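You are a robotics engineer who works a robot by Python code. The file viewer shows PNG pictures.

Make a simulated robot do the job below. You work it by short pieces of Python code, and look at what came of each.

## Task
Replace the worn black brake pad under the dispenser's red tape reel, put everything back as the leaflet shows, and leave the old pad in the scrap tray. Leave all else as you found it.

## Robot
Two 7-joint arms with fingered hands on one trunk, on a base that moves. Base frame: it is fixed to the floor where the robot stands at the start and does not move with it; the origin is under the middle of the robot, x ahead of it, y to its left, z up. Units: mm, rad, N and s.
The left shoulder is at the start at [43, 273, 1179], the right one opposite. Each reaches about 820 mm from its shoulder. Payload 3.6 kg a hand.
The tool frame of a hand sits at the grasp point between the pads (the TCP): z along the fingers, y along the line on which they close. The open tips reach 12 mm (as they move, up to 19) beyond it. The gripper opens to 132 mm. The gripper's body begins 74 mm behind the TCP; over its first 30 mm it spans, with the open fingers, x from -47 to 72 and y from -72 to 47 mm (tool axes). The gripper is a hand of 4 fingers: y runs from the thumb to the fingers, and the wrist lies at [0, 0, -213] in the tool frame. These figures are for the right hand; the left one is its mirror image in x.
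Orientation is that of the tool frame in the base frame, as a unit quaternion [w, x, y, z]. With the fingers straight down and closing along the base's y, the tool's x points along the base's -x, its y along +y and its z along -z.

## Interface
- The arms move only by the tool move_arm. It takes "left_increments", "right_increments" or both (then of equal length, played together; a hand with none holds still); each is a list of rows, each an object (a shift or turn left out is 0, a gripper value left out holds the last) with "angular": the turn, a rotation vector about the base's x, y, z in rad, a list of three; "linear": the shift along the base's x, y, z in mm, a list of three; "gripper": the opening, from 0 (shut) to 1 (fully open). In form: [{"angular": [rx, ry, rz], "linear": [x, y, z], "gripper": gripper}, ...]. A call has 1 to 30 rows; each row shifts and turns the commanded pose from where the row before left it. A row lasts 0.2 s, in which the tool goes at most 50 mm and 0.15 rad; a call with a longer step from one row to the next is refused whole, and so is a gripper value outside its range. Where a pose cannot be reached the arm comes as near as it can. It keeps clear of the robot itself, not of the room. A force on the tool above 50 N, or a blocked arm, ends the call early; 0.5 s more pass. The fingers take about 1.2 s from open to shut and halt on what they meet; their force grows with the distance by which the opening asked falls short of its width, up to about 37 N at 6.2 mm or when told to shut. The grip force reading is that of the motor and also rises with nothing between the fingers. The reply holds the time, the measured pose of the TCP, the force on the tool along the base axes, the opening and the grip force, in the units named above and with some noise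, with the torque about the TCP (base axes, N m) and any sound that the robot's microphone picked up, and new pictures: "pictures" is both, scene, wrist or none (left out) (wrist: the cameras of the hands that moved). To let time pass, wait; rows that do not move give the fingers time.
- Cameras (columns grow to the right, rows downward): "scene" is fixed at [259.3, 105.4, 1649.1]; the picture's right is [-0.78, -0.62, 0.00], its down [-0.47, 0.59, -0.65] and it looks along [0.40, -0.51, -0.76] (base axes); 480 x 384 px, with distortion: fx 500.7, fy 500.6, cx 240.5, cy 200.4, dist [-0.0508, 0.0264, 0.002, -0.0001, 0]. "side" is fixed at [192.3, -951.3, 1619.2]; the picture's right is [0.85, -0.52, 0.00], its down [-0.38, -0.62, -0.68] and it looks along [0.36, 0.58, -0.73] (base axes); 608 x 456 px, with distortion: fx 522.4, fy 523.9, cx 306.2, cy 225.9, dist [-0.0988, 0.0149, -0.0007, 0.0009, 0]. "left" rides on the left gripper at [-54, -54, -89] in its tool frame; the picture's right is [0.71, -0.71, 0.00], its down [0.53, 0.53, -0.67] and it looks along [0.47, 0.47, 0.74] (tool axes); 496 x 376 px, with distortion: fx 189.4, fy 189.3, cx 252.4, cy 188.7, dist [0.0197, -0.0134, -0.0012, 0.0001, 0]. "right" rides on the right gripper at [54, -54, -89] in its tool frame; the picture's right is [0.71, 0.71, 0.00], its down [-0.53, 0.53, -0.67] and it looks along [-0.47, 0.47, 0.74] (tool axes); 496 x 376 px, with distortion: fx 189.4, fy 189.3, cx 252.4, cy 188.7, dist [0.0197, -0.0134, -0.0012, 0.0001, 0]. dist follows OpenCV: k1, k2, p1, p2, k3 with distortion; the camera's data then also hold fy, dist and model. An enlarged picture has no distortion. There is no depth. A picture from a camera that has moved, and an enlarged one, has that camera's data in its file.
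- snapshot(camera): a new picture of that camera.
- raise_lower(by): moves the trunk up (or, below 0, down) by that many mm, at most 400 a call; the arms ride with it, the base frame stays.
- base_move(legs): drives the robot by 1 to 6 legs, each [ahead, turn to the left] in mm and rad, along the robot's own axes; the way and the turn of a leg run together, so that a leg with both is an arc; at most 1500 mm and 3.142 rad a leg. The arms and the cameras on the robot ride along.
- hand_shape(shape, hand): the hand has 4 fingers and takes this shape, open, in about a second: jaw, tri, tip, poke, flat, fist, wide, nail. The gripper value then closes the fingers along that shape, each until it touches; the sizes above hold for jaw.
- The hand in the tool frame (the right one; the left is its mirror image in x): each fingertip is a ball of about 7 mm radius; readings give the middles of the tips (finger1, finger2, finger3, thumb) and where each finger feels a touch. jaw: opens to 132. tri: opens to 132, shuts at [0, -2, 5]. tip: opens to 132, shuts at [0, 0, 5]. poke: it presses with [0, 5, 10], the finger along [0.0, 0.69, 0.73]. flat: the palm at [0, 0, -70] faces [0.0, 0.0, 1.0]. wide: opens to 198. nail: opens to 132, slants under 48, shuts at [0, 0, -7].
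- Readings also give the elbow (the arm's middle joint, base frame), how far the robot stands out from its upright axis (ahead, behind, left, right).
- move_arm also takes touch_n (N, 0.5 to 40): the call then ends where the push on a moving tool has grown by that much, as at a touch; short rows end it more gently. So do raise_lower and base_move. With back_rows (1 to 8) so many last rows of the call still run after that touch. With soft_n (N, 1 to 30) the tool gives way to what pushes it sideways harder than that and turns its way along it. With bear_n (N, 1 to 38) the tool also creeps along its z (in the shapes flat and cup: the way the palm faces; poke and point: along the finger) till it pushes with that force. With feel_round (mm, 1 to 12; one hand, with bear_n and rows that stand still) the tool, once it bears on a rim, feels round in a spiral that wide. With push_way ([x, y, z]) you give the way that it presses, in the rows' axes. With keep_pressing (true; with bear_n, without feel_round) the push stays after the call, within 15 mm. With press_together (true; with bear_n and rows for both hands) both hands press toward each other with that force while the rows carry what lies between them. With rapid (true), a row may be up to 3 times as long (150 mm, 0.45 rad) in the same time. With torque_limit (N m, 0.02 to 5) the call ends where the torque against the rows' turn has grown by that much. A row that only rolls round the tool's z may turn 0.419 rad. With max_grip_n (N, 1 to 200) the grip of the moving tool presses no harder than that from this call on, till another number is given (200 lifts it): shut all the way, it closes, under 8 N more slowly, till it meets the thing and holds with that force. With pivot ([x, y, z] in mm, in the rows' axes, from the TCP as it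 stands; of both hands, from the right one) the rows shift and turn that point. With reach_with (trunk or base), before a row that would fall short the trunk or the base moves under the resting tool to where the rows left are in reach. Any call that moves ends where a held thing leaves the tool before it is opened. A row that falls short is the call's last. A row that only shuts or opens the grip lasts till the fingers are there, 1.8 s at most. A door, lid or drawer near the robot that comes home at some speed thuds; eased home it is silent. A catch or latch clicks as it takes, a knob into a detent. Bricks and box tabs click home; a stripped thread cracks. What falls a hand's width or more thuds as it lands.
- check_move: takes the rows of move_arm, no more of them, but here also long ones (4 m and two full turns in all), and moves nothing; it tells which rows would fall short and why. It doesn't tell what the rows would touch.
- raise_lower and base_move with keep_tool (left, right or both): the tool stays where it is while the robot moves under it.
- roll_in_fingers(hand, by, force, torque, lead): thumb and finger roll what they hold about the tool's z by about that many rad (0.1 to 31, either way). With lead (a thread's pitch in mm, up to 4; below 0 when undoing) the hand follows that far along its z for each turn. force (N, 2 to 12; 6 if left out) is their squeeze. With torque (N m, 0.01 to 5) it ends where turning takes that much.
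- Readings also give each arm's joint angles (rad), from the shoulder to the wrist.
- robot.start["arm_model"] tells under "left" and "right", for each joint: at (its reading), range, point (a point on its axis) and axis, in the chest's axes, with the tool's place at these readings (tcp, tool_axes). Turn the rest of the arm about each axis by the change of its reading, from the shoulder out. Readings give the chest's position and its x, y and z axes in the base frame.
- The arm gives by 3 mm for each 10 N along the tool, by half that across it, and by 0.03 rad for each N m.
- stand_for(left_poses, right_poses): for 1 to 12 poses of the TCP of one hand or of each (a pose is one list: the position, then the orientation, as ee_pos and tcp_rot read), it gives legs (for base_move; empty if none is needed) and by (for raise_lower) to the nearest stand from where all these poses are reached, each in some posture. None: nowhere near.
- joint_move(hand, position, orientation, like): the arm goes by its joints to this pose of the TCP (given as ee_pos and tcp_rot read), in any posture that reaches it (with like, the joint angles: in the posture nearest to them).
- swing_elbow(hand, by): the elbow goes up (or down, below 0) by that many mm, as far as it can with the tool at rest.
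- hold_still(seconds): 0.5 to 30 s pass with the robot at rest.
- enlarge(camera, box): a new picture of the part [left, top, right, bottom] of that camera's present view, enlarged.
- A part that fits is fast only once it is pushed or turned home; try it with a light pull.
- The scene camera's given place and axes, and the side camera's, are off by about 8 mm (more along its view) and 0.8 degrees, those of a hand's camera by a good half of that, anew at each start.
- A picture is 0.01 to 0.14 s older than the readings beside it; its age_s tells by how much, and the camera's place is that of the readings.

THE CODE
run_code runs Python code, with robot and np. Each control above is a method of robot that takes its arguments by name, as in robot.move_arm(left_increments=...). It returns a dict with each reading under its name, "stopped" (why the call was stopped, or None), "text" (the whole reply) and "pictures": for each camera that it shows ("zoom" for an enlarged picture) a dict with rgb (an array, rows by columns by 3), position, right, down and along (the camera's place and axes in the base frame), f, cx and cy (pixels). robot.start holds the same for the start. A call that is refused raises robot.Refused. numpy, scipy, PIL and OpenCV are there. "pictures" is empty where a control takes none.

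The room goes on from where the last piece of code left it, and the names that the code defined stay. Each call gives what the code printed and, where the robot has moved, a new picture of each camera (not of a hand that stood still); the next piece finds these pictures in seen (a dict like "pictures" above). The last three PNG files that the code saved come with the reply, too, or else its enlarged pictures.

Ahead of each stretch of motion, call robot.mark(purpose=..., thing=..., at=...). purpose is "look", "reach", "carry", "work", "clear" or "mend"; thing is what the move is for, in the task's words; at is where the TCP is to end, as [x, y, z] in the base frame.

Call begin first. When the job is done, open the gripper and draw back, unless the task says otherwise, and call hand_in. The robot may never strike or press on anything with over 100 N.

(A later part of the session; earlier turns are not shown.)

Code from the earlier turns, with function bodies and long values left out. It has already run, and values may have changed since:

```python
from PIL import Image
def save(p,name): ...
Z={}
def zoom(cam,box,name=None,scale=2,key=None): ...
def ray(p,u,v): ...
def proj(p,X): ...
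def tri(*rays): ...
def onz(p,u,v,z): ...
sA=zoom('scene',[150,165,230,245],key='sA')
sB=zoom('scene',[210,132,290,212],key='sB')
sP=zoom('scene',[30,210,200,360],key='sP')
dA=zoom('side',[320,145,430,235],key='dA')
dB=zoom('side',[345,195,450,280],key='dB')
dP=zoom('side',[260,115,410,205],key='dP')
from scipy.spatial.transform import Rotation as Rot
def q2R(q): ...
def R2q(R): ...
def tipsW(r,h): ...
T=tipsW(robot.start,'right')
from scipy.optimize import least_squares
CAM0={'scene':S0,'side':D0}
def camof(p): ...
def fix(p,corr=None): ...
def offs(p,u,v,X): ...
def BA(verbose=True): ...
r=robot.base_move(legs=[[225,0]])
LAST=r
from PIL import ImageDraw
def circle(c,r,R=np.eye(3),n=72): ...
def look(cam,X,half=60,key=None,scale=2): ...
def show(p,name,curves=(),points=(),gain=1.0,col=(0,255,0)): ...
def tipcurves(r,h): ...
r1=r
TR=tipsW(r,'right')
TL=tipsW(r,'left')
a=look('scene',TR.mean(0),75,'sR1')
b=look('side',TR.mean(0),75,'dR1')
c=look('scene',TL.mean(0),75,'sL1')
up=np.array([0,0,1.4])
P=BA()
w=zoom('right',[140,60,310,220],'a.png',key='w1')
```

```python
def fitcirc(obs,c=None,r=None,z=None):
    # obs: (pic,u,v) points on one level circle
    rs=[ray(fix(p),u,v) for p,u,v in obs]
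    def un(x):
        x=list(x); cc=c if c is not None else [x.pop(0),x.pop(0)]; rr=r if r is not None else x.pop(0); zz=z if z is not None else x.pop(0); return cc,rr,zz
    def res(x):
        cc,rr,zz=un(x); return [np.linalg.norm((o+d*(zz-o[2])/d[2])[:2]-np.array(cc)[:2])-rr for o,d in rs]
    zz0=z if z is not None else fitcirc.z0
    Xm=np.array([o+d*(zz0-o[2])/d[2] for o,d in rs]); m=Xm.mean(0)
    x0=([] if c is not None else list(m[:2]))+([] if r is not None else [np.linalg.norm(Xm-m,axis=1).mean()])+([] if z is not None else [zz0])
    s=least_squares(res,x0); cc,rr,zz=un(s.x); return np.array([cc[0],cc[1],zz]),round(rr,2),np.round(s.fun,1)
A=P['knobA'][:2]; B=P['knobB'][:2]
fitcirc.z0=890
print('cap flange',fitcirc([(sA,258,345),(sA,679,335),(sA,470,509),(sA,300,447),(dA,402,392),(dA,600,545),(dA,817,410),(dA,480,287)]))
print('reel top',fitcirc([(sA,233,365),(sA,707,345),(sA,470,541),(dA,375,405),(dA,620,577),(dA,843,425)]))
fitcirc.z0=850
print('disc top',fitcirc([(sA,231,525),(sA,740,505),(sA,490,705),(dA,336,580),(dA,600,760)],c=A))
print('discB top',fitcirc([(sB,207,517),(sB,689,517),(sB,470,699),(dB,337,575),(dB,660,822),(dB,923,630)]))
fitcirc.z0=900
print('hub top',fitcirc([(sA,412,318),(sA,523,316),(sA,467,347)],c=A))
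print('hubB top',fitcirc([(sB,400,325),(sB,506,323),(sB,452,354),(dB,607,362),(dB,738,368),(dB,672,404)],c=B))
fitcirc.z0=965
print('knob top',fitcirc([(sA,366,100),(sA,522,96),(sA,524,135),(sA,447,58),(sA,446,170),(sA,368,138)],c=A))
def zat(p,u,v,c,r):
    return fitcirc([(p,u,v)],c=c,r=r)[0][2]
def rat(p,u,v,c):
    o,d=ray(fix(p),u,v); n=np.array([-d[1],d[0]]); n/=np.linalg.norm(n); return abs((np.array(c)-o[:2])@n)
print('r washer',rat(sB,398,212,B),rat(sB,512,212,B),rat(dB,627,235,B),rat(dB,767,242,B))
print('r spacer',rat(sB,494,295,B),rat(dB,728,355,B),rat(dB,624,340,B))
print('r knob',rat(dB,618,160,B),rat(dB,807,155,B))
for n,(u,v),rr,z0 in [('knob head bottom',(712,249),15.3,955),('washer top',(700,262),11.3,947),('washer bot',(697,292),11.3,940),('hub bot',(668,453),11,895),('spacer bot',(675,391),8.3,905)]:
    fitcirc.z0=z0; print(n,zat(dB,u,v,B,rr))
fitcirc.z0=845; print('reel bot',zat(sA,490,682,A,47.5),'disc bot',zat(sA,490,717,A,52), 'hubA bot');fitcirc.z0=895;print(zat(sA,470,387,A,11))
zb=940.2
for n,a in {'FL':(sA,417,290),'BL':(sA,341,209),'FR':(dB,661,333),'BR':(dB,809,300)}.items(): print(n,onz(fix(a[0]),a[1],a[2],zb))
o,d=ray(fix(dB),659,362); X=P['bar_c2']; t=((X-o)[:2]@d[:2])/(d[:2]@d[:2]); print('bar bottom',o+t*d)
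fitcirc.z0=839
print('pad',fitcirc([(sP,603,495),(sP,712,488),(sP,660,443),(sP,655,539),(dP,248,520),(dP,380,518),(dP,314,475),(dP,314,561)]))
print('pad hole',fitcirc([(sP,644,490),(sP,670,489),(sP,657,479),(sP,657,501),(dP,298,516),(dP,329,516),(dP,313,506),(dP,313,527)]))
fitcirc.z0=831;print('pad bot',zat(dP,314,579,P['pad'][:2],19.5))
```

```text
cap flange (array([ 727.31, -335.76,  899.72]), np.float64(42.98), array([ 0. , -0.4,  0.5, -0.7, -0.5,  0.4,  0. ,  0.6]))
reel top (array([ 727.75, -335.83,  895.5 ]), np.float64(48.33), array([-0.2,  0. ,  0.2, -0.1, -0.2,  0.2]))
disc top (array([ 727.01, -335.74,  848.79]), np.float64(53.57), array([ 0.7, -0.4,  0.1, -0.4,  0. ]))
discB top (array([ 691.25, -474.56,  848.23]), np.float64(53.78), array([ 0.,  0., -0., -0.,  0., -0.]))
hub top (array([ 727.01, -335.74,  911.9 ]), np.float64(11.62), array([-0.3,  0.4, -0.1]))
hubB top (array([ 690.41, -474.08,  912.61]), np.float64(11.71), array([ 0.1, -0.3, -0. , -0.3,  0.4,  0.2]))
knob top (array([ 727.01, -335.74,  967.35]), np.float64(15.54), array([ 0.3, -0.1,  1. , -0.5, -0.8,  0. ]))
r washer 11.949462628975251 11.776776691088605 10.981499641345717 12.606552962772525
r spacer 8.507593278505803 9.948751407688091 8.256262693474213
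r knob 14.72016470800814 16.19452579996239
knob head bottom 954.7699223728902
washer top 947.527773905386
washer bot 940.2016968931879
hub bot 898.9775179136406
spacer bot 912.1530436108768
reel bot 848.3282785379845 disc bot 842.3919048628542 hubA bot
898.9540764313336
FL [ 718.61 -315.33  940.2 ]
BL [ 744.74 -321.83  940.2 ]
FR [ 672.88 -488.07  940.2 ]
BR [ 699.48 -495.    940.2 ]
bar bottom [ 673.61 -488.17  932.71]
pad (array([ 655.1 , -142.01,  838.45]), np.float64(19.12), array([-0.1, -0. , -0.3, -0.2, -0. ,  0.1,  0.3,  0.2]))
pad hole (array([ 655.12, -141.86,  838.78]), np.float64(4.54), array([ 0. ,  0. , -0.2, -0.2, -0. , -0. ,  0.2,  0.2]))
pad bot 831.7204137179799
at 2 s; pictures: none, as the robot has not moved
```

```python
from scipy.spatial.transform import Slerp
RD=q2R([0,0,1,0])
def Rz(a): return Rot.from_rotvec([0,0,a]).as_matrix()
def down(yaw): return Rz(yaw)@RD
def yawof(R): M=R@RD.T; return np.arctan2(M[1,0],M[0,0])
def pose(h='right',r=None):
    r=r or LAST; return np.array(r[h+'_ee_pos'],float),q2R(r[h+'_tcp_rot'])
def plan(p0,R0,g0,wps,v=40,w=0.14,blend=25,acc=14,vend=None,N=None):
    # wps: (pos, R or None, grip or None[, vmax of this leg]); corners are rounded, the speed eases in and out
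    Ps=[np.array(p0,float)];Rs=[R0];Gs=[g0];Vs=[]
    for wp in wps:
        Ps.append(np.array(wp[0],float)); Rs.append(wp[1] if len(wp)>1 and wp[1] is not None else Rs[-1]); Gs.append(wp[2] if len(wp)>2 and wp[2] is not None else Gs[-1]); Vs.append(wp[3] if len(wp)>3 else v)
    n=len(Ps)-1; M=200; u=np.linspace(0,n,n*M+1); Ps=np.array(Ps)
    X=np.stack([np.interp(u,np.arange(n+1),Ps[:,i]) for i in range(3)],1)
    L=np.linalg.norm(np.diff(Ps,axis=0),axis=1)
    for k in range(1,n):
        b=blend[k-1] if hasattr(blend,'__len__') else blend
        if b<=0 or min(L[k-1],L[k])<1e-6: continue
        fa=min(b/L[k-1],0.5); fb=min(b/L[k],0.5)
        i0=int(round((k-fa)*M)); i1=int(round((k+fb)*M)); ik=k*M
        a_,b_=X[i0].copy(),X[i1].copy()
        t=np.concatenate([np.linspace(0,.5,ik-i0+1)[:-1],np.linspace(.5,1,i1-ik+1)])[:,None]
        X[i0:i1+1]=(1-t)**2*a_+2*t*(1-t)*Ps[k]+t*t*b_
    sl=Slerp(np.arange(n+1),Rot.from_matrix(np.array(Rs))); RR=sl(u)
    dl=np.linalg.norm(np.diff(X,axis=0),axis=1); da=(RR[1:]*RR[:-1].inv()).magnitude()
    vl=np.repeat(Vs,M); ds=np.maximum(np.maximum(dl,da*vl/w),1e-6)
    vv=np.concatenate([[0.35*acc],np.minimum(vl,np.append(vl[1:],vend or 0.25*acc))]).astype(float)
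    for i in range(1,len(vv)): vv[i]=min(vv[i],np.sqrt(vv[i-1]**2+2*acc*ds[i-1]))
    for i in range(len(vv)-2,-1,-1): vv[i]=min(vv[i],np.sqrt(vv[i+1]**2+2*acc*ds[i]))
    t=np.concatenate([[0],np.cumsum(ds/((vv[1:]+vv[:-1])/2))]); K=max(1,int(np.ceil(t[-1])),N or 0)
    uu=np.interp(np.linspace(0,t[-1],K+1),t,u)
    Xk=np.stack([np.interp(uu,u,X[:,i]) for i in range(3)],1); Rk=sl(np.clip(uu,0,n))
    rows=[]
    for i in range(K):
        row={'linear':(Xk[i+1]-Xk[i]).tolist(),'angular':(Rk[i+1]*Rk[i].inv()).as_rotvec().tolist()}
        if any(g is not None for g in Gs[1:]) and g0 is not None and len(set(Gs))>1: row['gripper']=float(np.interp(uu[i+1],np.arange(n+1),Gs))
        rows.append(row)
    return rows
def brief(r,h='right'):
    p,R=pose(h,r)
    print('t',r['clock'],'stop',r['stopped'],'| pos',p,'yaw %.3f'%yawof(R),'z',np.round(R[:,2],3).tolist(),'F',r[h+'_force'],'T',r[h+'_torque'],'gap',r[h+'_finger_gap'],'gf',r[h+'_grip_force'])
    print('   j',r[h+'_joint angles'],'tips',r[h+'_fingertips'])
    base=set(robot.start.keys())
    ex={k:v for k,v in r.items() if k not in base}
    if ex: print('   extra',ex)
    for ln in r['text'].split('\n'):
        if ln.split(':')[0] not in r and ln.strip(): print('   >',ln)
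s=robot.snapshot(camera='scene'); print(s.keys())
pR,RR_=pose('right'); pL,RL_=pose('left')
rowsR=plan(pR,RR_,1.0,[([A[0],A[1],1050],down(-0.4),0.5),([A[0],A[1],1000],down(-0.5),0.4)],blend=50)
rowsL=plan(pL,RL_,1.0,[([520,330,1130],down(0.9),None)],v=45)
print(len(rowsR),len(rowsL))
print(robot.check_move(right_increments=rowsR)['text'])
print(robot.check_move(left_increments=rowsL)['text'])
```

```text
dict_keys(['stopped', 'text', 'taken', 'pictures'])
10 12
right hand would fall short: row 8, 10 (row 8: joint 1, 2 at its end (1 is at the shoulder); short by 32.0 mm and 0.07 rad; another posture of the arm reaches the last pose; with reach_with the robot looks for a place from which the rows are in reach)
right fingertips at the last pose, as now bent (base frame): [[661.0, -301.0, 997.0], [759.0, -273.0, 997.0], [787.0, -370.0, 996.0], [689.0, -400.0, 997.0]]
every row is in reach
left fingertips at the last pose, as now bent (base frame): [[563.0, 386.0, 1127.0], [460.0, 375.0, 1127.0], [472.0, 272.0, 1127.0], [575.0, 284.0, 1127.0]]
at 2 s; pictures: scene, side
```

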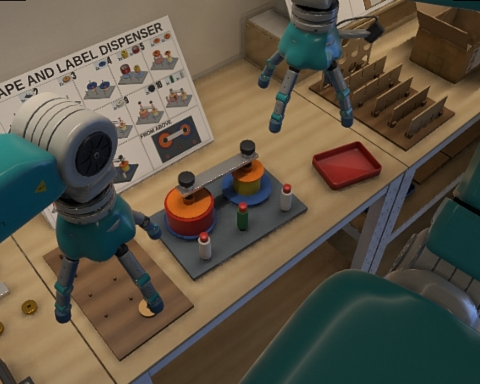

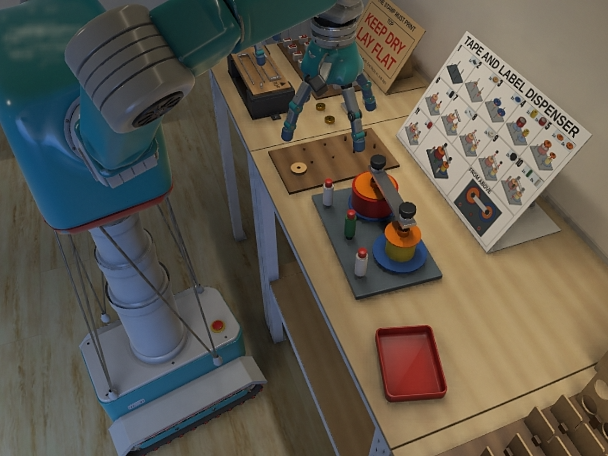

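```python
AM=robot.start['arm_model']
def FK(h,q,r=None):
    r=r or LAST; m=AM[h]; R=np.eye(3); t=np.zeros(3); Js=[]
    for i in range(7):
        a=np.array(m['axis'][i]); a=a/np.linalg.norm(a); p=np.array(m['point'][i])
        Js.append((R@p+t,R@a))
        Ri=Rot.from_rotvec(a*(q[i]-m['at'][i])).as_matrix()
        t=t+R@(p-Ri@p); R=R@Ri
    C=np.array(r['chest axes']).T; c=np.array(r['chest position'])
    return C@(R@np.array(m['tcp'])+t)+c, C@R@np.array(m['tool_axes']).T, [(C@p+c,C@a) for p,a in Js]
def IK(h,p,R,q0,elbow_z=None,wq=0.0):
    lo,hi=np.array(AM[h]['range']).T
    def res(q):
        x,Rq,J=FK(h,q); e=list(x-p)+list(200*Rot.from_matrix(Rq@R.T).as_rotvec())
        if elbow_z is not None: e.append(0.05*(J[3][0][2]-elbow_z))
        return np.array(e+list(wq*(q-q0)))
    s=least_squares(res,np.clip(q0,lo+1e-3,hi-1e-3),bounds=(lo,hi),max_nfev=60)
    return s.x,np.linalg.norm(s.fun[:6])
qR=np.array(LAST['right_joint angles']); x,Rq,J=FK('right',qR); print(x,[np.round(j[0]) for j in J])
rng=np.random.default_rng(0)
for ez in [1000,1100,1200,1300]:
    sols=[]
    for k in range(8):
        q0=np.array([rng.uniform(0,2.5),rng.uniform(0,2.4),rng.uniform(-2,2),1.3,rng.uniform(-1.5,1.5),1.3,0])
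        q,e=IK('right',np.array([A[0],A[1],966]),down(0),q0,ez)
        if e<1 and not any(np.abs(q-s).max()<0.15 for s in sols): sols.append(q); print(ez,q,np.round(FK('right',q)[2][3][0]))
```

```text
[ 547.79 -422.2  1178.58] [array([ 256., -214., 1147.]), array([ 259., -282., 1148.]), array([ 254., -347., 1215.]), array([ 268., -495., 1378.]), array([ 363., -484., 1397.]), array([ 548., -422., 1391.]), array([ 548., -422., 1336.])]
1000 [ 0.94  0.89 -0.47  1.61 -1.92  2.01  2.23] [ 500. -476. 1066.]
1000 [ 1.37 -0.3   1.25  1.63  1.93  2.01  0.66] [ 542. -143. 1066.]
1100 [ 1.02  1.01 -0.66  1.61 -1.78  1.87  2.27] [ 497. -492. 1100.]
1100 [ 1.52 -0.33  1.48  1.63  1.8   1.87  0.62] [ 544. -126. 1100.]
1200 [ 1.42  1.21 -1.32  1.63 -1.45  1.49  2.29] [ 491. -502. 1200.]
1200 [ 1.92 -0.25  2.07  1.62  1.48  1.49  0.59] [ 543. -113. 1200.]
1300 [ 2.19 -0.01  2.57  1.61  1.11  1.11  0.7 ] [ 537. -151. 1295.]
1300 [ 1.97  1.14 -2.15  1.62 -1.07  1.09  2.16] [ 495. -459. 1300.]
at 2 s; pictures: none, as the robot has not moved
```

```python
qT,e=IK('right',np.array([A[0],A[1],1030]),down(-0.6),np.array([1.8,1.2,-1.9,1.6,-1.2,1.2,2.7]),1300); print(qT,e)
for s_ in np.linspace(0,1,6):
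    x,Rq,J=FK('right',qR+(qT-qR)*s_); print(x,Rq[:,2],np.round(J[3][0]))
def mv(rows=None,h='right',quiet=False,**k):
    global LAST
    r=robot.move_arm(**{h+'_increments':rows},**k); LAST=r
    if not quiet: brief(r,h)
    return r
robot.mark(purpose='clear',thing='left hand, out of the way of the dispenser',at=[520,330,1130])
r=mv(rowsL,'left')
```

```text
[ 1.94  1.22 -1.91  1.6  -1.12  1.33  2.78] 5.2764437281389e-13
[ 547.79 -422.2  1178.58] [-0. -0. -1.] [ 268. -495. 1378.]
[ 564.92 -471.65 1147.45] [ 0.11  0.2  -0.97] [ 257. -547. 1316.]
[ 603.51 -467.66 1093.5 ] [ 0.11  0.35 -0.93] [ 293. -575. 1259.]
[ 651.26 -419.6  1046.78] [ 0.04  0.4  -0.92] [ 361. -571. 1232.]
[ 691.72 -362.61 1022.21] [-0.03  0.28 -0.96] [ 433. -536. 1247.]
[ 727.01 -335.74 1030.  ] [-0.  0. -1.] [ 480. -475. 1300.]
t 5.6 stop None | pos [ 516.9  329.  1134. ] yaw 0.893 z [-0.002, -0.005, -1.0] F [0.3, 0.1, -0.1] T [0.02, 0.01, 0.03] gap 132.0 gf 0.0
   j [2.119, 1.724, -1.546, 2.281, -0.967, 1.669, 0.304] tips [[-73.2, -0.5, 5.1], [-0.1, 72.6, 4.8], [73.3, -0.2, 5.0], [-0.3, -73.7, 5.2]]
   extra {"left joints allow a turn about the tool's z of": [3.316, -2.618]}
at 6 s; pictures: scene, left, side
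```

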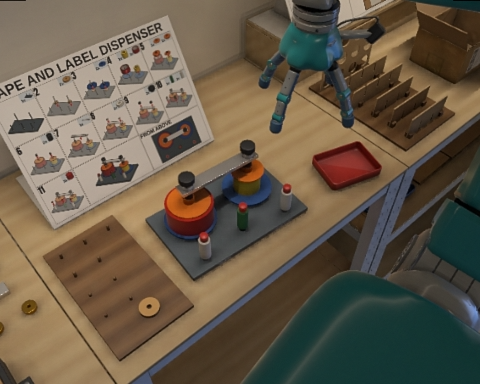

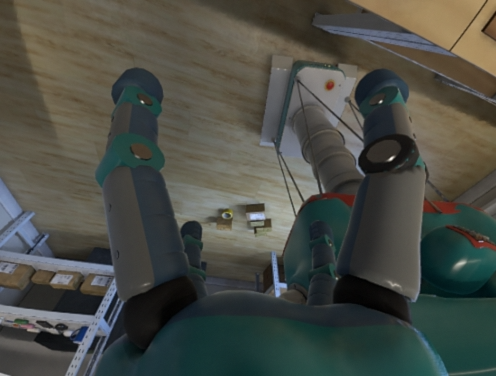

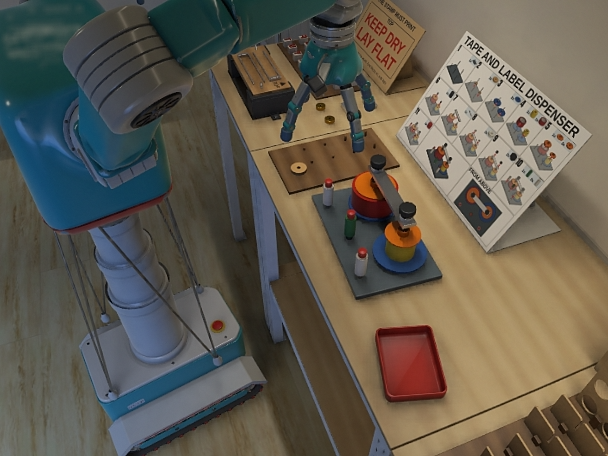

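```python
robot.mark(purpose='reach',thing='black knob over the red tape reel',at=[float(A[0]),float(A[1]),966])
r=robot.joint_move(hand='right',position=[float(A[0]),float(A[1]),1035],orientation=[float(x) for x in R2q(down(-0.6))],like=qT.tolist()); LAST=r; brief(r); print(r['right_elbow'],r['chest position'],r['chest axes'])
r2=r; TR2=tipsW(r,'right')
c_=TR2.mean(0)-[0,0,25]
a=look('scene',c_,85,'sR2'); show(a,'a.png',points=TR2+up,gain=1.3)
b=look('side',c_,85,'dR2'); show(b,'b.png',points=TR2+up,gain=1.3)
print(proj(fix(a),TR2+up),proj(fix(b),TR2+up))
```

```text
t 10.1 stop None | pos [ 728.3 -335.5 1036. ] yaw -0.597 z [-0.001, 0.002, -1.0] F [0.5, 0.8, 0.2] T [0.01, 0.04, 0.0] gap 131.9 gf 0.1
   j [1.906, 1.229, -1.84, 1.588, -1.141, 1.372, 2.782] tips [[72.2, -0.3, 4.6], [0.5, 71.7, 6.1], [-71.3, 0.2, 4.6], [-0.3, -72.2, 4.9]]
[478.1, -477.9, 1293.9] [234.5, -0.1, 1149.6] [[0.9996, 0.0036, -0.0291], [-0.0036, 1.0, -0.0001], [0.0291, 0.0002, 0.9996]]
[[558.58 535.19]
 [145.45 379.59]
 [400.75  94.98]
 [796.92 234.06]] [[ 226.89  331.9 ]
 [ 603.76  126.2 ]
 [1018.57  356.17]
 [ 644.64  595.03]]
at 10 s; pictures: scene, right, side, a.png, b.png
```

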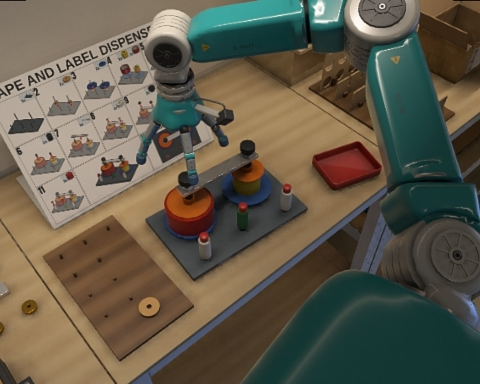

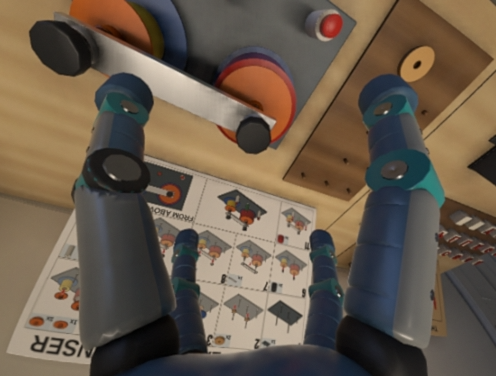

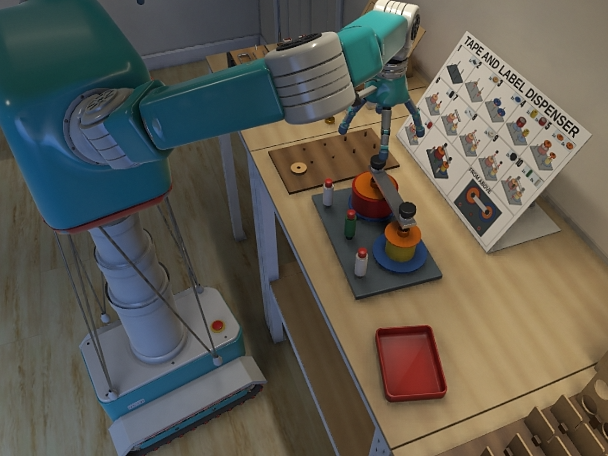

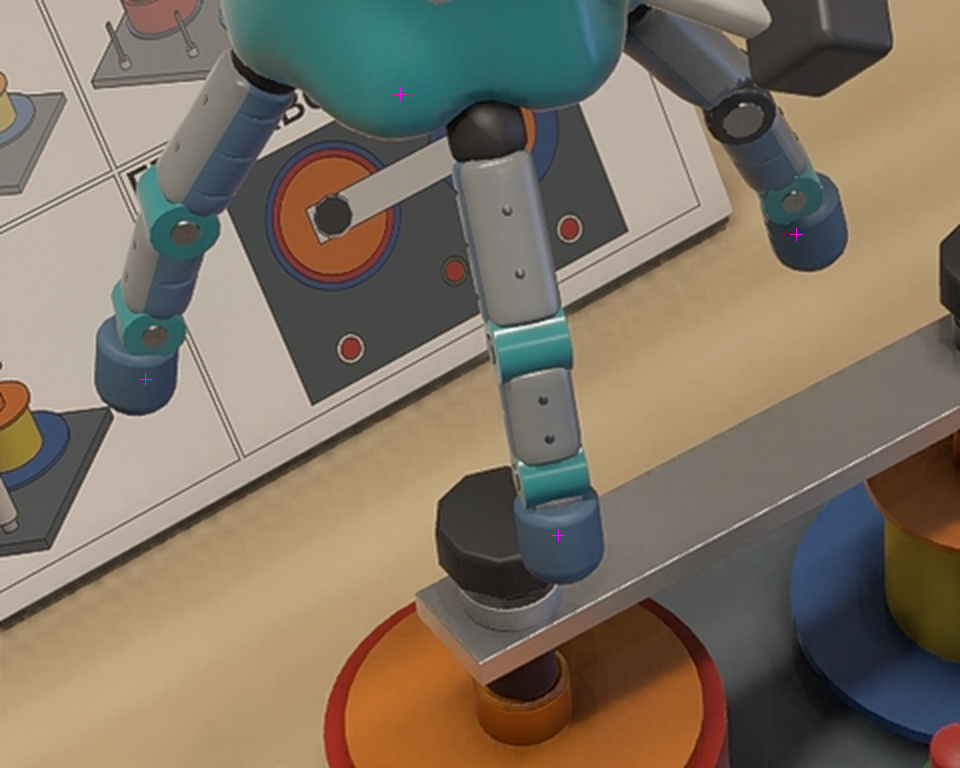

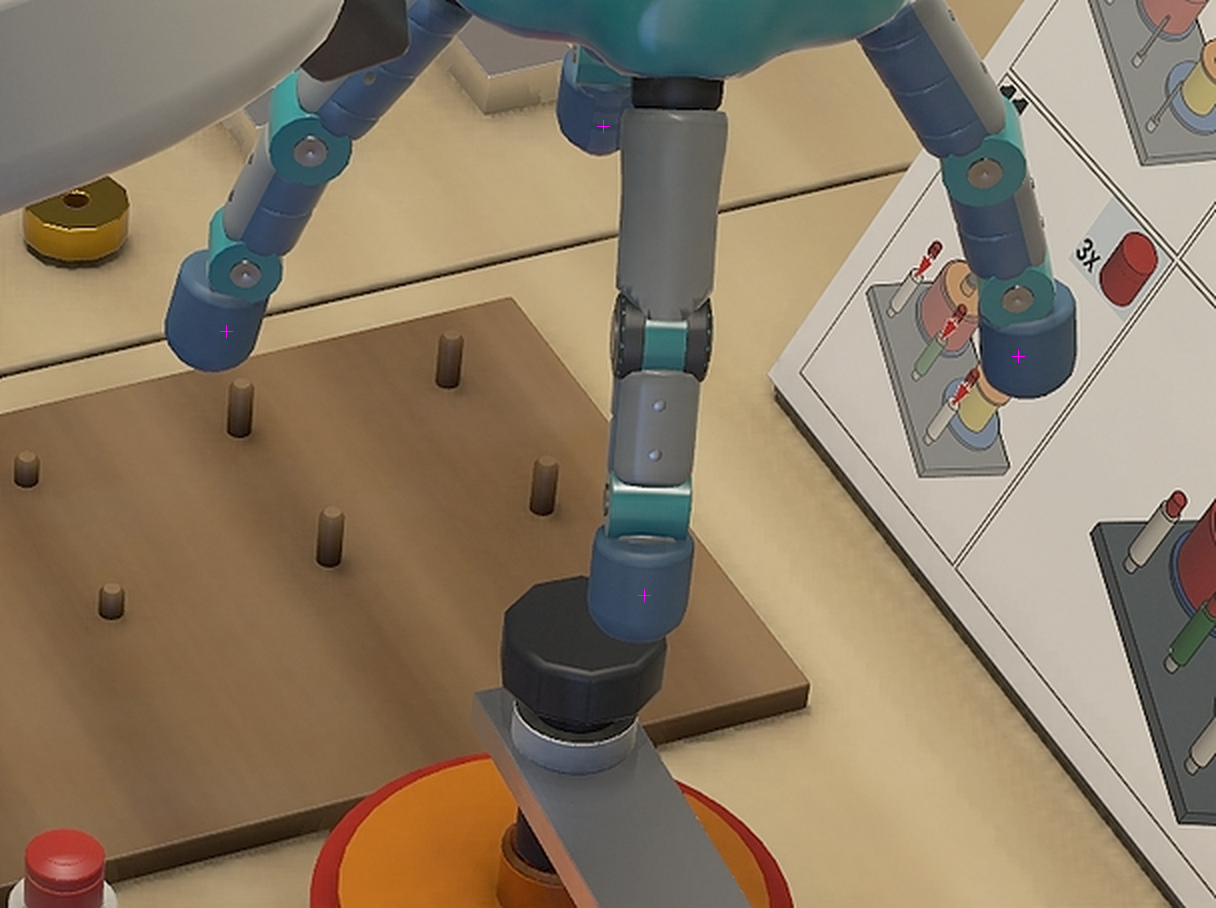

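```python
def vis(r,h):
    t=np.array(r[h+'_fingertips']).copy(); rad=np.linalg.norm(t[:,:2],axis=1,keepdims=True); t[:,:2]*=1+2.0/rad; t[:,2]-=1.4
    return np.array(r[h+'_ee_pos'])+t@q2R(r[h+'_tcp_rot']).T
V0=vis(robot.start,'right'); V1=vis(r1,'right'); VL=vis(r1,'left'); V2=vis(r2,'right')
known=[(Z['dL0'],196,543,V0[0],3.0),(Z['dL0'],492,130,V0[1],3.0),(Z['dL0'],1085,220,V0[2],3.0),(Z['dL0'],850,657,V0[3],3.0),(Z['sR0'],500,645,V0[1],3.0),(Z['sR0'],285,203,V0[2],3.0),
(Z['sR1'],838,557,V1[0],1),(Z['sR1'],290,600,V1[1],1),(Z['sR1'],203,265,V1[2],1),
(Z['dR1'],208,617,V1[0],1),(Z['dR1'],957,347,V1[2],1),(Z['dR1'],855,712,V1[3],1),
(Z['sL1'],225,648,VL[1],1.3),(Z['sL1'],815,585,VL[2],1.3),(Z['sL1'],810,130,VL[3],1.3),
(Z['sR2'],560,540,V2[0],.6),(Z['sR2'],136,374,V2[1],.6),(Z['sR2'],808,232,V2[3],.6),
(Z['dR2'],214,324,V2[0],.6),(Z['dR2'],603,111,V2[1],.6),(Z['dR2'],1028,350,V2[2],.6),(Z['dR2'],638,592,V2[3],.6)]
P=BA()
```

```text
r0 [ -3.13  -0.64  -3.16  -0.97  -2.57  -1.17  -2.41  -0.49   1.93   1.74   2.58   1.54   6.85   4.41   7.33   5.5    8.26   3.98  -5.5   -4.98  -4.25  -6.9
  -3.21  -4.8    5.76   2.77   5.72   2.98   5.64   2.2   15.61   5.6   16.78   7.    14.98   5.47  -9.27 -12.14  -8.89 -13.4   -6.28 -12.66  -5.5   -9.72
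  34.11  34.64  20.04  23.41  23.22  28.13  26.41  30.89  29.73  35.52  33.64  33.01  35.8   35.52  14.98  23.8   25.02  23.48  30.73  31.5   18.92   9.31
   4.21  -4.8    4.8   -2.96   2.39  -1.97   2.53  -3.26   1.69  -4.66   1.54   4.69  -5.4    7.47  -2.07  -6.65   0.67   5.98]
[-3.57 -0.08 -9.58] [-0.37 -0.01 -0.35] [ -6.42 -11.5    8.18] [ 0.49 -0.12  0.39] cost 56.87377190820378
[-0.24 -0.05 -0.29  0.3  -0.37  0.09 -0.2   0.05  0.35  0.01  0.59 -0.27 -0.11 -0.9  -0.26  0.43 -0.11 -0.94 -0.1  -0.15 -0.72 -0.45 -0.07 -0.13 -0.77  0.28
 -0.17  0.4  -0.64 -0.86  0.38 -0.51  0.41  1.24 -0.65 -0.86  0.    0.08 -0.56  0.77 -0.62 -0.07  0.99  0.83  0.94  2.3   0.25  0.89  0.51  1.35 -0.39 -0.06
 -1.12  0.97 -0.67 -1.13 -0.03  0.37  0.07 -0.65 -0.4  -1.14 -0.53  0.96 -1.03 -0.28 -2.99 -0.73  0.73 -0.76 -0.24  0.54  0.45 -0.16  0.42 -1.13  0.83  0.05
 -0.83 -0.04  0.87 -0.06  0.54 -0.48]
knobA [ 727.64 -336.03  965.68]
knobB [ 691.17 -474.85  966.12]
pad [ 654.99 -141.67  836.49]
peg_s1 [705.11 -82.69 834.88]
peg_s2 [ 695.48 -134.62  835.04]
peg_s3 [759.23 -92.73 835.27]
peg_s4 [ 749.45 -144.64  835.24]
peg_l1 [ 812.98 -103.08  842.14]
peg_l2 [ 803.39 -154.79  842.32]
peg_l3 [ 867.36 -112.92  841.85]
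peg_l4 [ 857.13 -165.03  842.44]
peg_l5 [ 847.85 -217.16  842.21]
board_c1 [901.43 -92.13 827.65]
board_c2 [ 872.09 -248.42  827.88]
board_c3 [627.05 -41.61 828.16]
capW1 [ 644.25 -284.9   907.49]
capG [ 632.58 -385.28  907.67]
capW2 [ 593.9  -478.1   907.37]
bar_c1 [ 719.14 -315.51  938.42]
bar_c2 [ 673.98 -488.7   938.09]
plate_c [ 632.66 -237.35  832.87]
leafTR [ 997.37 -592.96 1084.7 ]
leafBR [ 857.52 -559.47  823.38]
at 10 s; pictures: none, as the robot has not moved
```

```python
A=P['knobA'][:2].copy(); B=P['knobB'][:2].copy()
G=1.0
def go(wps,g=None,quiet=False,v=40,blend=25,w=0.14,acc=14,N=None,extra=(),**k):
    global G
    p,R=pose()
    rows=plan(p,R,G,wps,v=v,blend=blend,w=w,acc=acc,N=N)+list(extra)
    for wp in wps:
        if len(wp)>2 and wp[2] is not None: G=wp[2]
    for row in extra:
        if 'gripper' in row: G=row['gripper']
    r=None
    while rows:
        r=mv(rows[:30],quiet=True,**k); rows=rows[30:]
        if r['stopped']: break
    if not quiet: brief(r)
    return r
r=go([([A[0],A[1],990],down(-0.6),50/132),([A[0],A[1],964],None,46/132,12)],v=25)
c_=np.array([A[0],A[1],960])
a=look('scene',c_,45); show(a,'a.png',points=vis(r,'right'),gain=1.3)
b=look('side',c_,45); show(b,'b.png',points=vis(r,'right'),gain=1.3)
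```

```text
t 11.7 stop None | pos [ 727.2 -335.7  963.6] yaw -0.605 z [-0.001, -0.004, -1.0] F [-0.7, 0.6, 0.0] T [0.01, 0.0, -0.02] gap 53.9 gf 9.0
   j [1.803, 1.192, -1.904, 1.627, -1.213, 1.206, 2.826] tips [[31.8, 0.4, 6.1], [-0.6, 31.7, 5.1], [-31.6, 0.2, 6.2], [0.1, -37.6, 6.4]]
   extra {"right joints allow a turn about the tool's z of": [0.175, -5.76]}
at 12 s; pictures: scene, right, side, a.png, b.png
```

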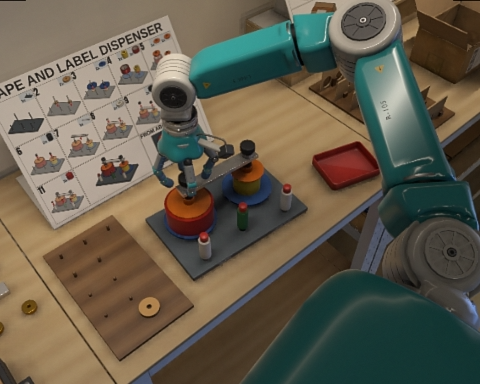

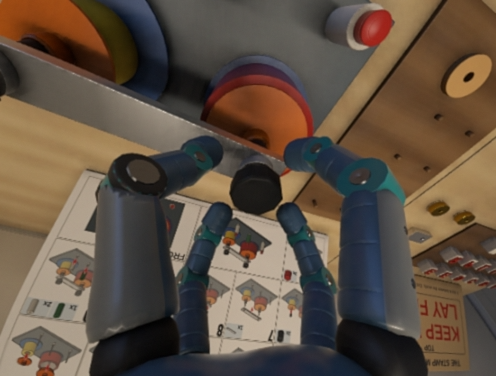

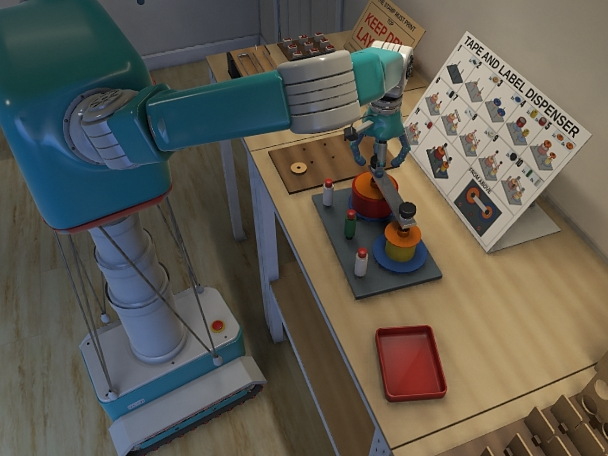

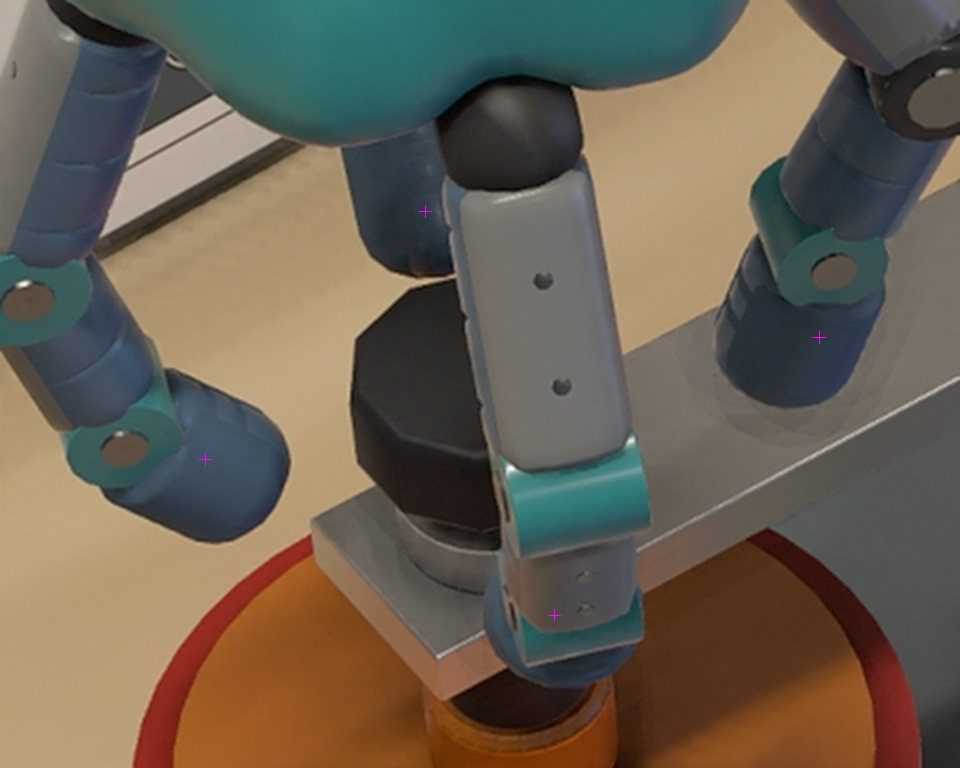

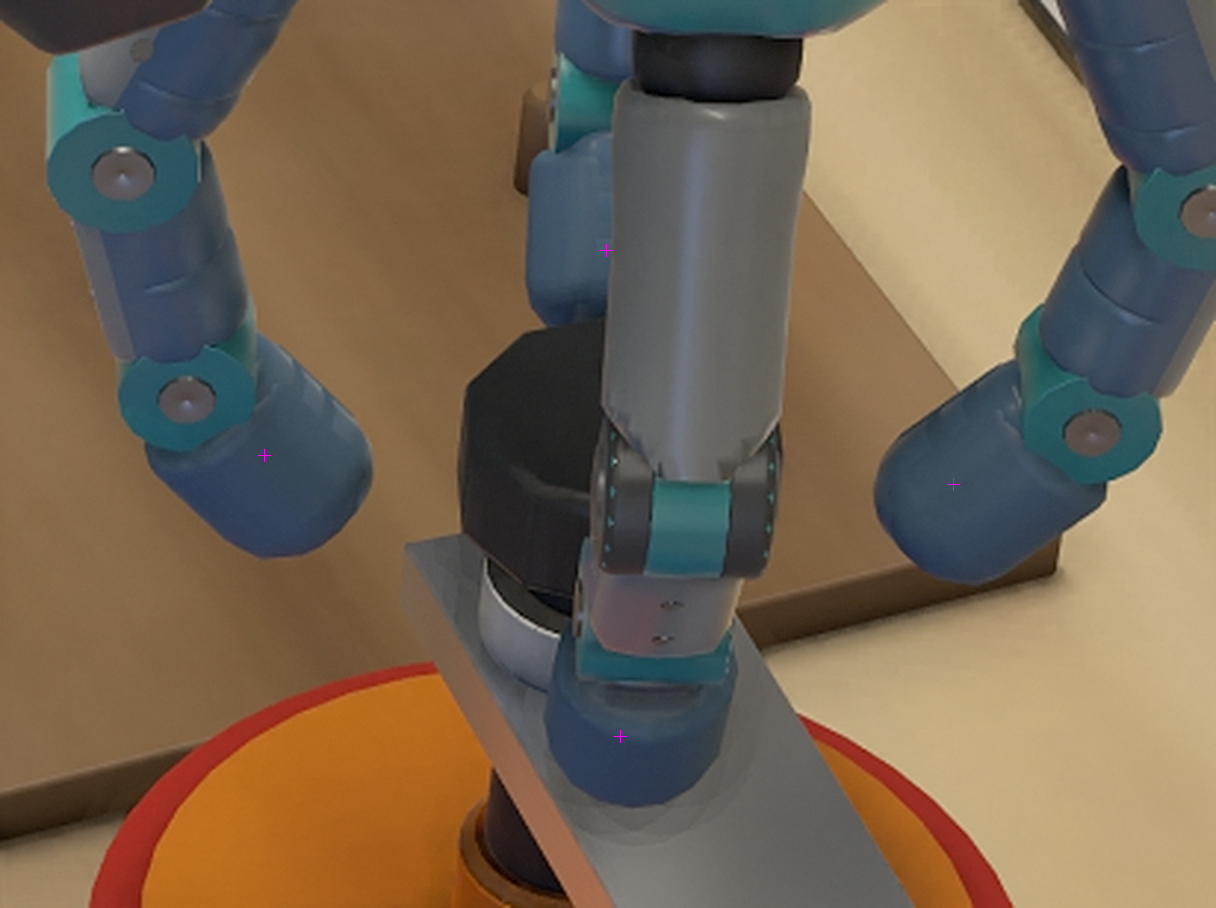

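```python
robot.mark(purpose='work',thing='black knob over the red tape reel (unscrew)',at=[float(A[0]),float(A[1]),964])
r=mv([{'gripper':0.0},{},{}],max_grip_n=12); G=0.0
print(r['text'])
```

```text
t 13.7 stop None | pos [ 727.2 -336.3  964.1] yaw -0.607 z [-0.001, -0.002, -1.0] F [-1.4, -2.3, -0.3] T [-0.02, 0.03, 0.03] gap 32.0 gf 12.4
   j [1.803, 1.196, -1.904, 1.628, -1.213, 1.206, 2.827] tips [[19.6, 0.0, 2.9], [-0.2, 20.9, 3.2], [-18.4, 0.0, 3.0], [0.3, -18.2, 3.8]]
   extra {'left_mean force': [-0.03, -0.06, 0.08], 'right_mean force': [-0.6, -0.77, 0.09], 'right_touch': [[16.6, 0.9, 4.5], [1.5, 17.3, 4.5], [-15.0, 0.9, 3.2], [0.8, -13.1, 5.2]], "right joints allow a turn about the tool's z of": [0.175, -5.76]}
clock: 13.7
left_ee_pos: [517.3, 328.8, 1133.6]
left_tcp_rot: [-0.002, -0.432, 0.902, -0.002]
left_force: [-0.3, -1.0, 0.4]
left_mean force: [-0.03, -0.06, 0.08]
left_torque: [0.0, 0.01, 0.0]
left_finger_gap: 132.0
left_grip_force: 0.1
left_shape: jaw
left_fingertips: [[-73.2, -0.5, 5.1], [-0.1, 72.6, 4.8], [73.3, -0.2, 5.0], [-0.3, -73.7, 5.2]]
left_joint angles: [2.154, 1.726, -1.593, 2.285, -0.97, 1.658, 0.298]
left_elbow: [332.0, 551.1, 1303.4]
right_ee_pos: [727.2, -336.3, 964.1]
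right_tcp_rot: [0.0, 0.299, 0.954, -0.001]
right_force: [-1.4, -2.3, -0.3]
right_mean force: [-0.6, -0.77, 0.09]
right_torque: [-0.02, 0.03, 0.03]
right_finger_gap: 32.0
right_grip_force: 12.4
right_shape: jaw
right_fingertips: [[19.6, 0.0, 2.9], [-0.2, 20.9, 3.2], [-18.4, 0.0, 3.0], [0.3, -18.2, 3.8]]
right_touch: [[16.6, 0.9, 4.5], [1.5, 17.3, 4.5], [-15.0, 0.9, 3.2], [0.8, -13.1, 5.2]]
right_joint angles: [1.803, 1.196, -1.904, 1.628, -1.213, 1.206, 2.827]
right_elbow: [494.4, -478.9, 1273.1]
right joints allow a turn about the tool's z of: [0.175, -5.76]
trunk travel left (down, up): [-425.0, 251.0]
robot x, y, heading: [229.3, -3.7, 0.004]
stands out: [548.0, 260.0, 625.0, 558.0]
chest position: [234.5, -0.5, 1150.1]
chest axes: [[0.9996, 0.0036, -0.029], [-0.0036, 1.0, 0.0003], [0.029, -0.0002, 0.9996]]
at 14 s; pictures: scene, right, side
```

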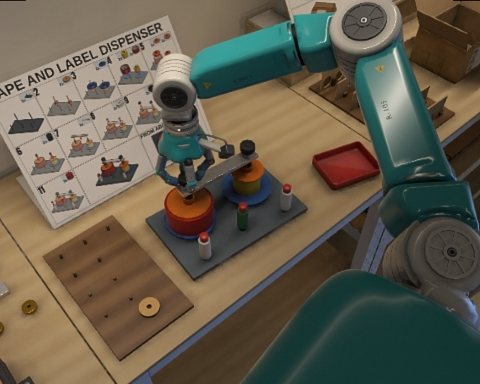

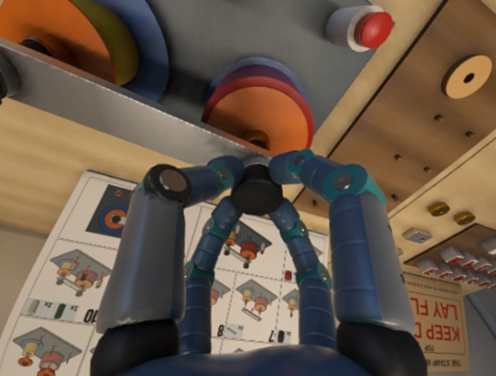

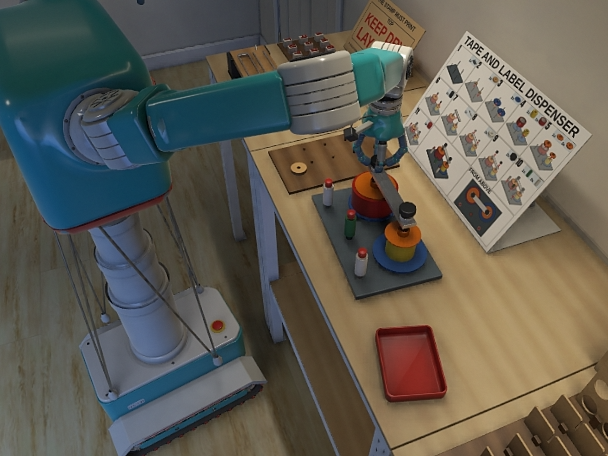

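```python
def brief(r,h='right'):
    p,R=pose(h,r)
    print('t',r['clock'],'stop',r['stopped'],'| pos',p,'yaw %.3f'%yawof(R),'z',np.round(R[:,2],3).tolist(),'F',r[h+'_force'],'Fm',r.get(h+'_mean force'),'T',r[h+'_torque'],'gap',r[h+'_finger_gap'],'gf',r[h+'_grip_force'])
    print('   j',r[h+'_joint angles'],'tips',r[h+'_fingertips'],'touch',r.get(h+'_touch'))
    base=set(robot.start.keys())|{'left_mean force','right_mean force','right_touch',"right joints allow a turn about the tool's z of"}
    ex={k:v for k,v in r.items() if k not in base}
    if ex: print('   extra',ex)
    for ln in r['text'].split('\n'):
        if ln.split(':')[0] not in r and ln.strip(): print('   >',ln)
r=mv([{'linear':[0.3,1.4,0],'gripper':0.0},{},{}],max_grip_n=25)
r=mv([{'angular':[0,0,a_],'linear':[0,0,a_*1.25/6.283]} for a_ in [0.04,0.08,0.12,0.16,0.2,0.2]],torque_limit=0.7)
a=look('scene',[A[0],A[1],945],45); show(a,'a.png',gain=1.3,points=[P['bar_c1']])
```

```text
t 14.6 stop None | pos [ 727.1 -336.2  963.8] yaw -0.609 z [-0.002, -0.006, -1.0] F [-2.1, -6.1, 1.0] Fm [-1.78, -4.78, -0.04] T [0.01, 0.01, -0.06] gap 31.7 gf 25.2
   j [1.801, 1.192, -1.904, 1.628, -1.213, 1.208, 2.831] tips [[19.4, -0.4, 2.7], [-0.2, 20.9, 3.2], [-18.8, -0.1, 1.9], [-0.3, -16.7, 4.5]] touch [[15.7, 0.5, 2.9], [0.1, 16.5, 3.9], [-15.3, 0.4, 3.4], [0.4, -14.4, 3.9]]
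t 16.3 stop None | pos [ 728.1 -337.2  962.6] yaw 0.188 z [-0.002, -0.002, -1.0] F [-0.2, -6.6, 1.7] Fm None T [0.0, 0.01, -0.09] gap 31.7 gf 24.5
   j [1.737, 1.204, -1.806, 1.621, -1.255, 1.251, 2.042] tips [[19.4, -0.4, 2.7], [-0.2, 20.9, 3.2], [-17.8, -0.5, 3.0], [-0.3, -16.7, 4.5]] touch [[16.1, 0.9, 3.4], [1.1, 18.0, 2.9], [-14.7, 1.3, 2.1], [1.1, -13.6, 3.7]]
at 16 s; pictures: scene, right, side, a.png
```

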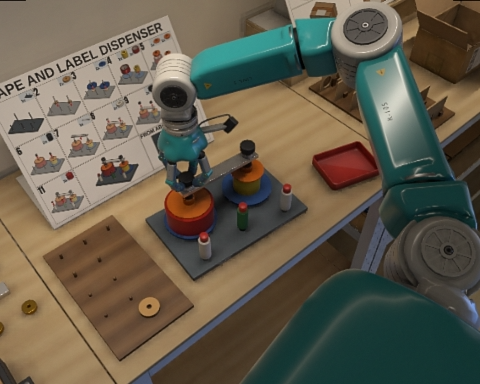

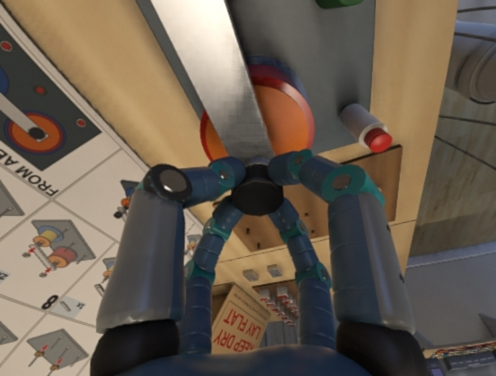

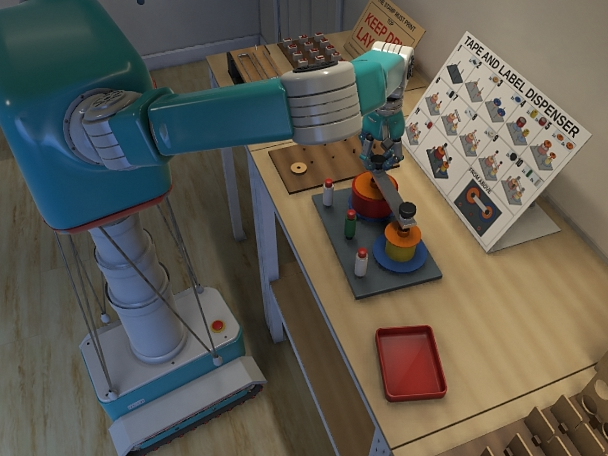

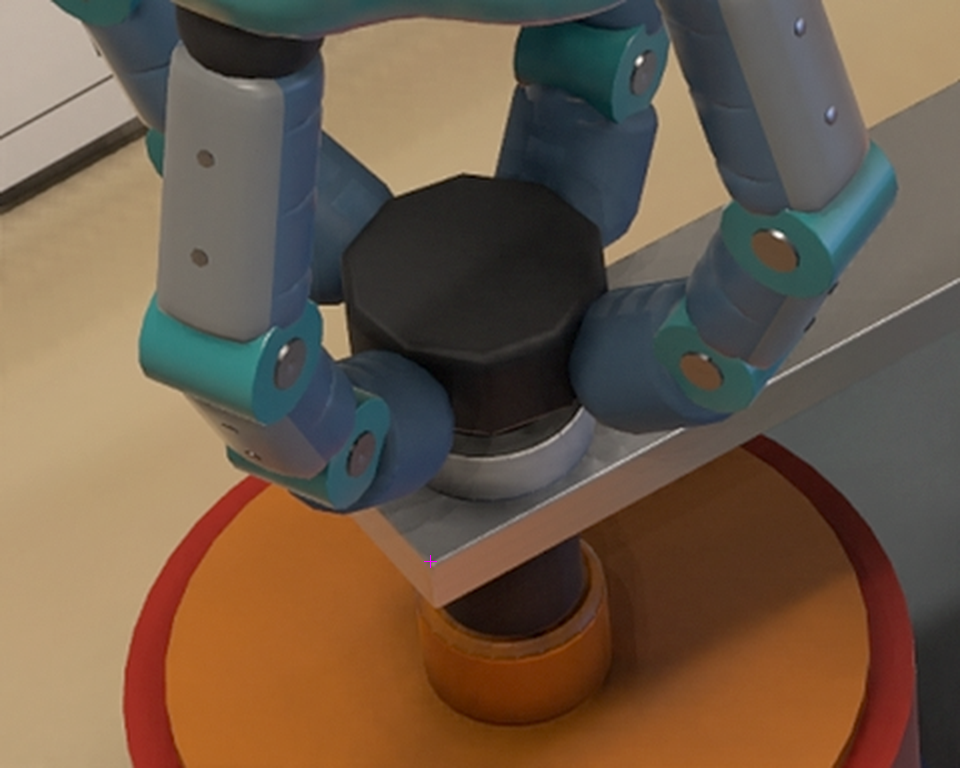

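```python
def spin_rows(ang,lead,wmax=0.40,first=(0,0,0)):
    n=int(np.ceil(abs(ang)/wmax))+2
    prof=np.ones(n); prof[0]=prof[-1]=0.3; prof[1]=prof[-2]=0.7
    if n<=4: prof=np.ones(n)
    prof*=ang/prof.sum()
    rows=[{'angular':[0,0,float(a_)],'linear':[0,0,float(a_*lead/(2*np.pi))]} for a_ in prof]
    rows[0]['linear']=(np.array(rows[0]['linear'])+np.array(first)).tolist()
    if np.linalg.norm(first[:2])>0 and abs(prof[0])>0.15: rows=[{'linear':list(map(float,first))}]+rows[1:]+[rows[0]|{'linear':[0,0,float(prof[0]*lead/(2*np.pi))]}]
    return rows
def gripoff(r=None):
    r=r or LAST; t=np.array(r['right_fingertips']); return np.array([(t[0,0]+t[2,0])/2,(t[1,1]+t[3,1])/2,0])
p,R=pose(); off=R@np.array([0.6,2.0,0])
r=mv(spin_rows(4.8,1.5,first=(0,-0.9,0.3))+[{},{},{}],pivot=off.tolist(),torque_limit=0.7)
a=look('scene',[A[0],A[1],945],45,'k1'); show(a,'a.png',gain=1.3,points=[P['knobA']])
b=look('side',[A[0],A[1],945],45,'k1d'); show(b,'b.png',gain=1.3,points=[P['knobA']])
```

```text
t 20.2 stop None | pos [ 724.3 -336.8  963.8] yaw -1.289 z [0.002, -0.001, -1.0] F [2.2, -4.8, -0.1] Fm [1.68, -4.68, 0.14] T [0.0, 0.02, 0.0] gap 31.4 gf 25.3
   j [1.531, 1.227, -1.494, 1.646, -1.388, 1.398, -2.714] tips [[19.4, -0.4, 2.7], [-0.2, 20.9, 3.2], [-17.8, -0.5, 3.0], [-0.3, -16.7, 4.5]] touch [[15.5, 0.8, 2.6], [0.1, 18.5, 2.5], [-14.6, -0.2, 2.0], [0.0, -12.8, 4.0]]
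at 20 s; pictures: scene, right, side, a.png, b.png
```

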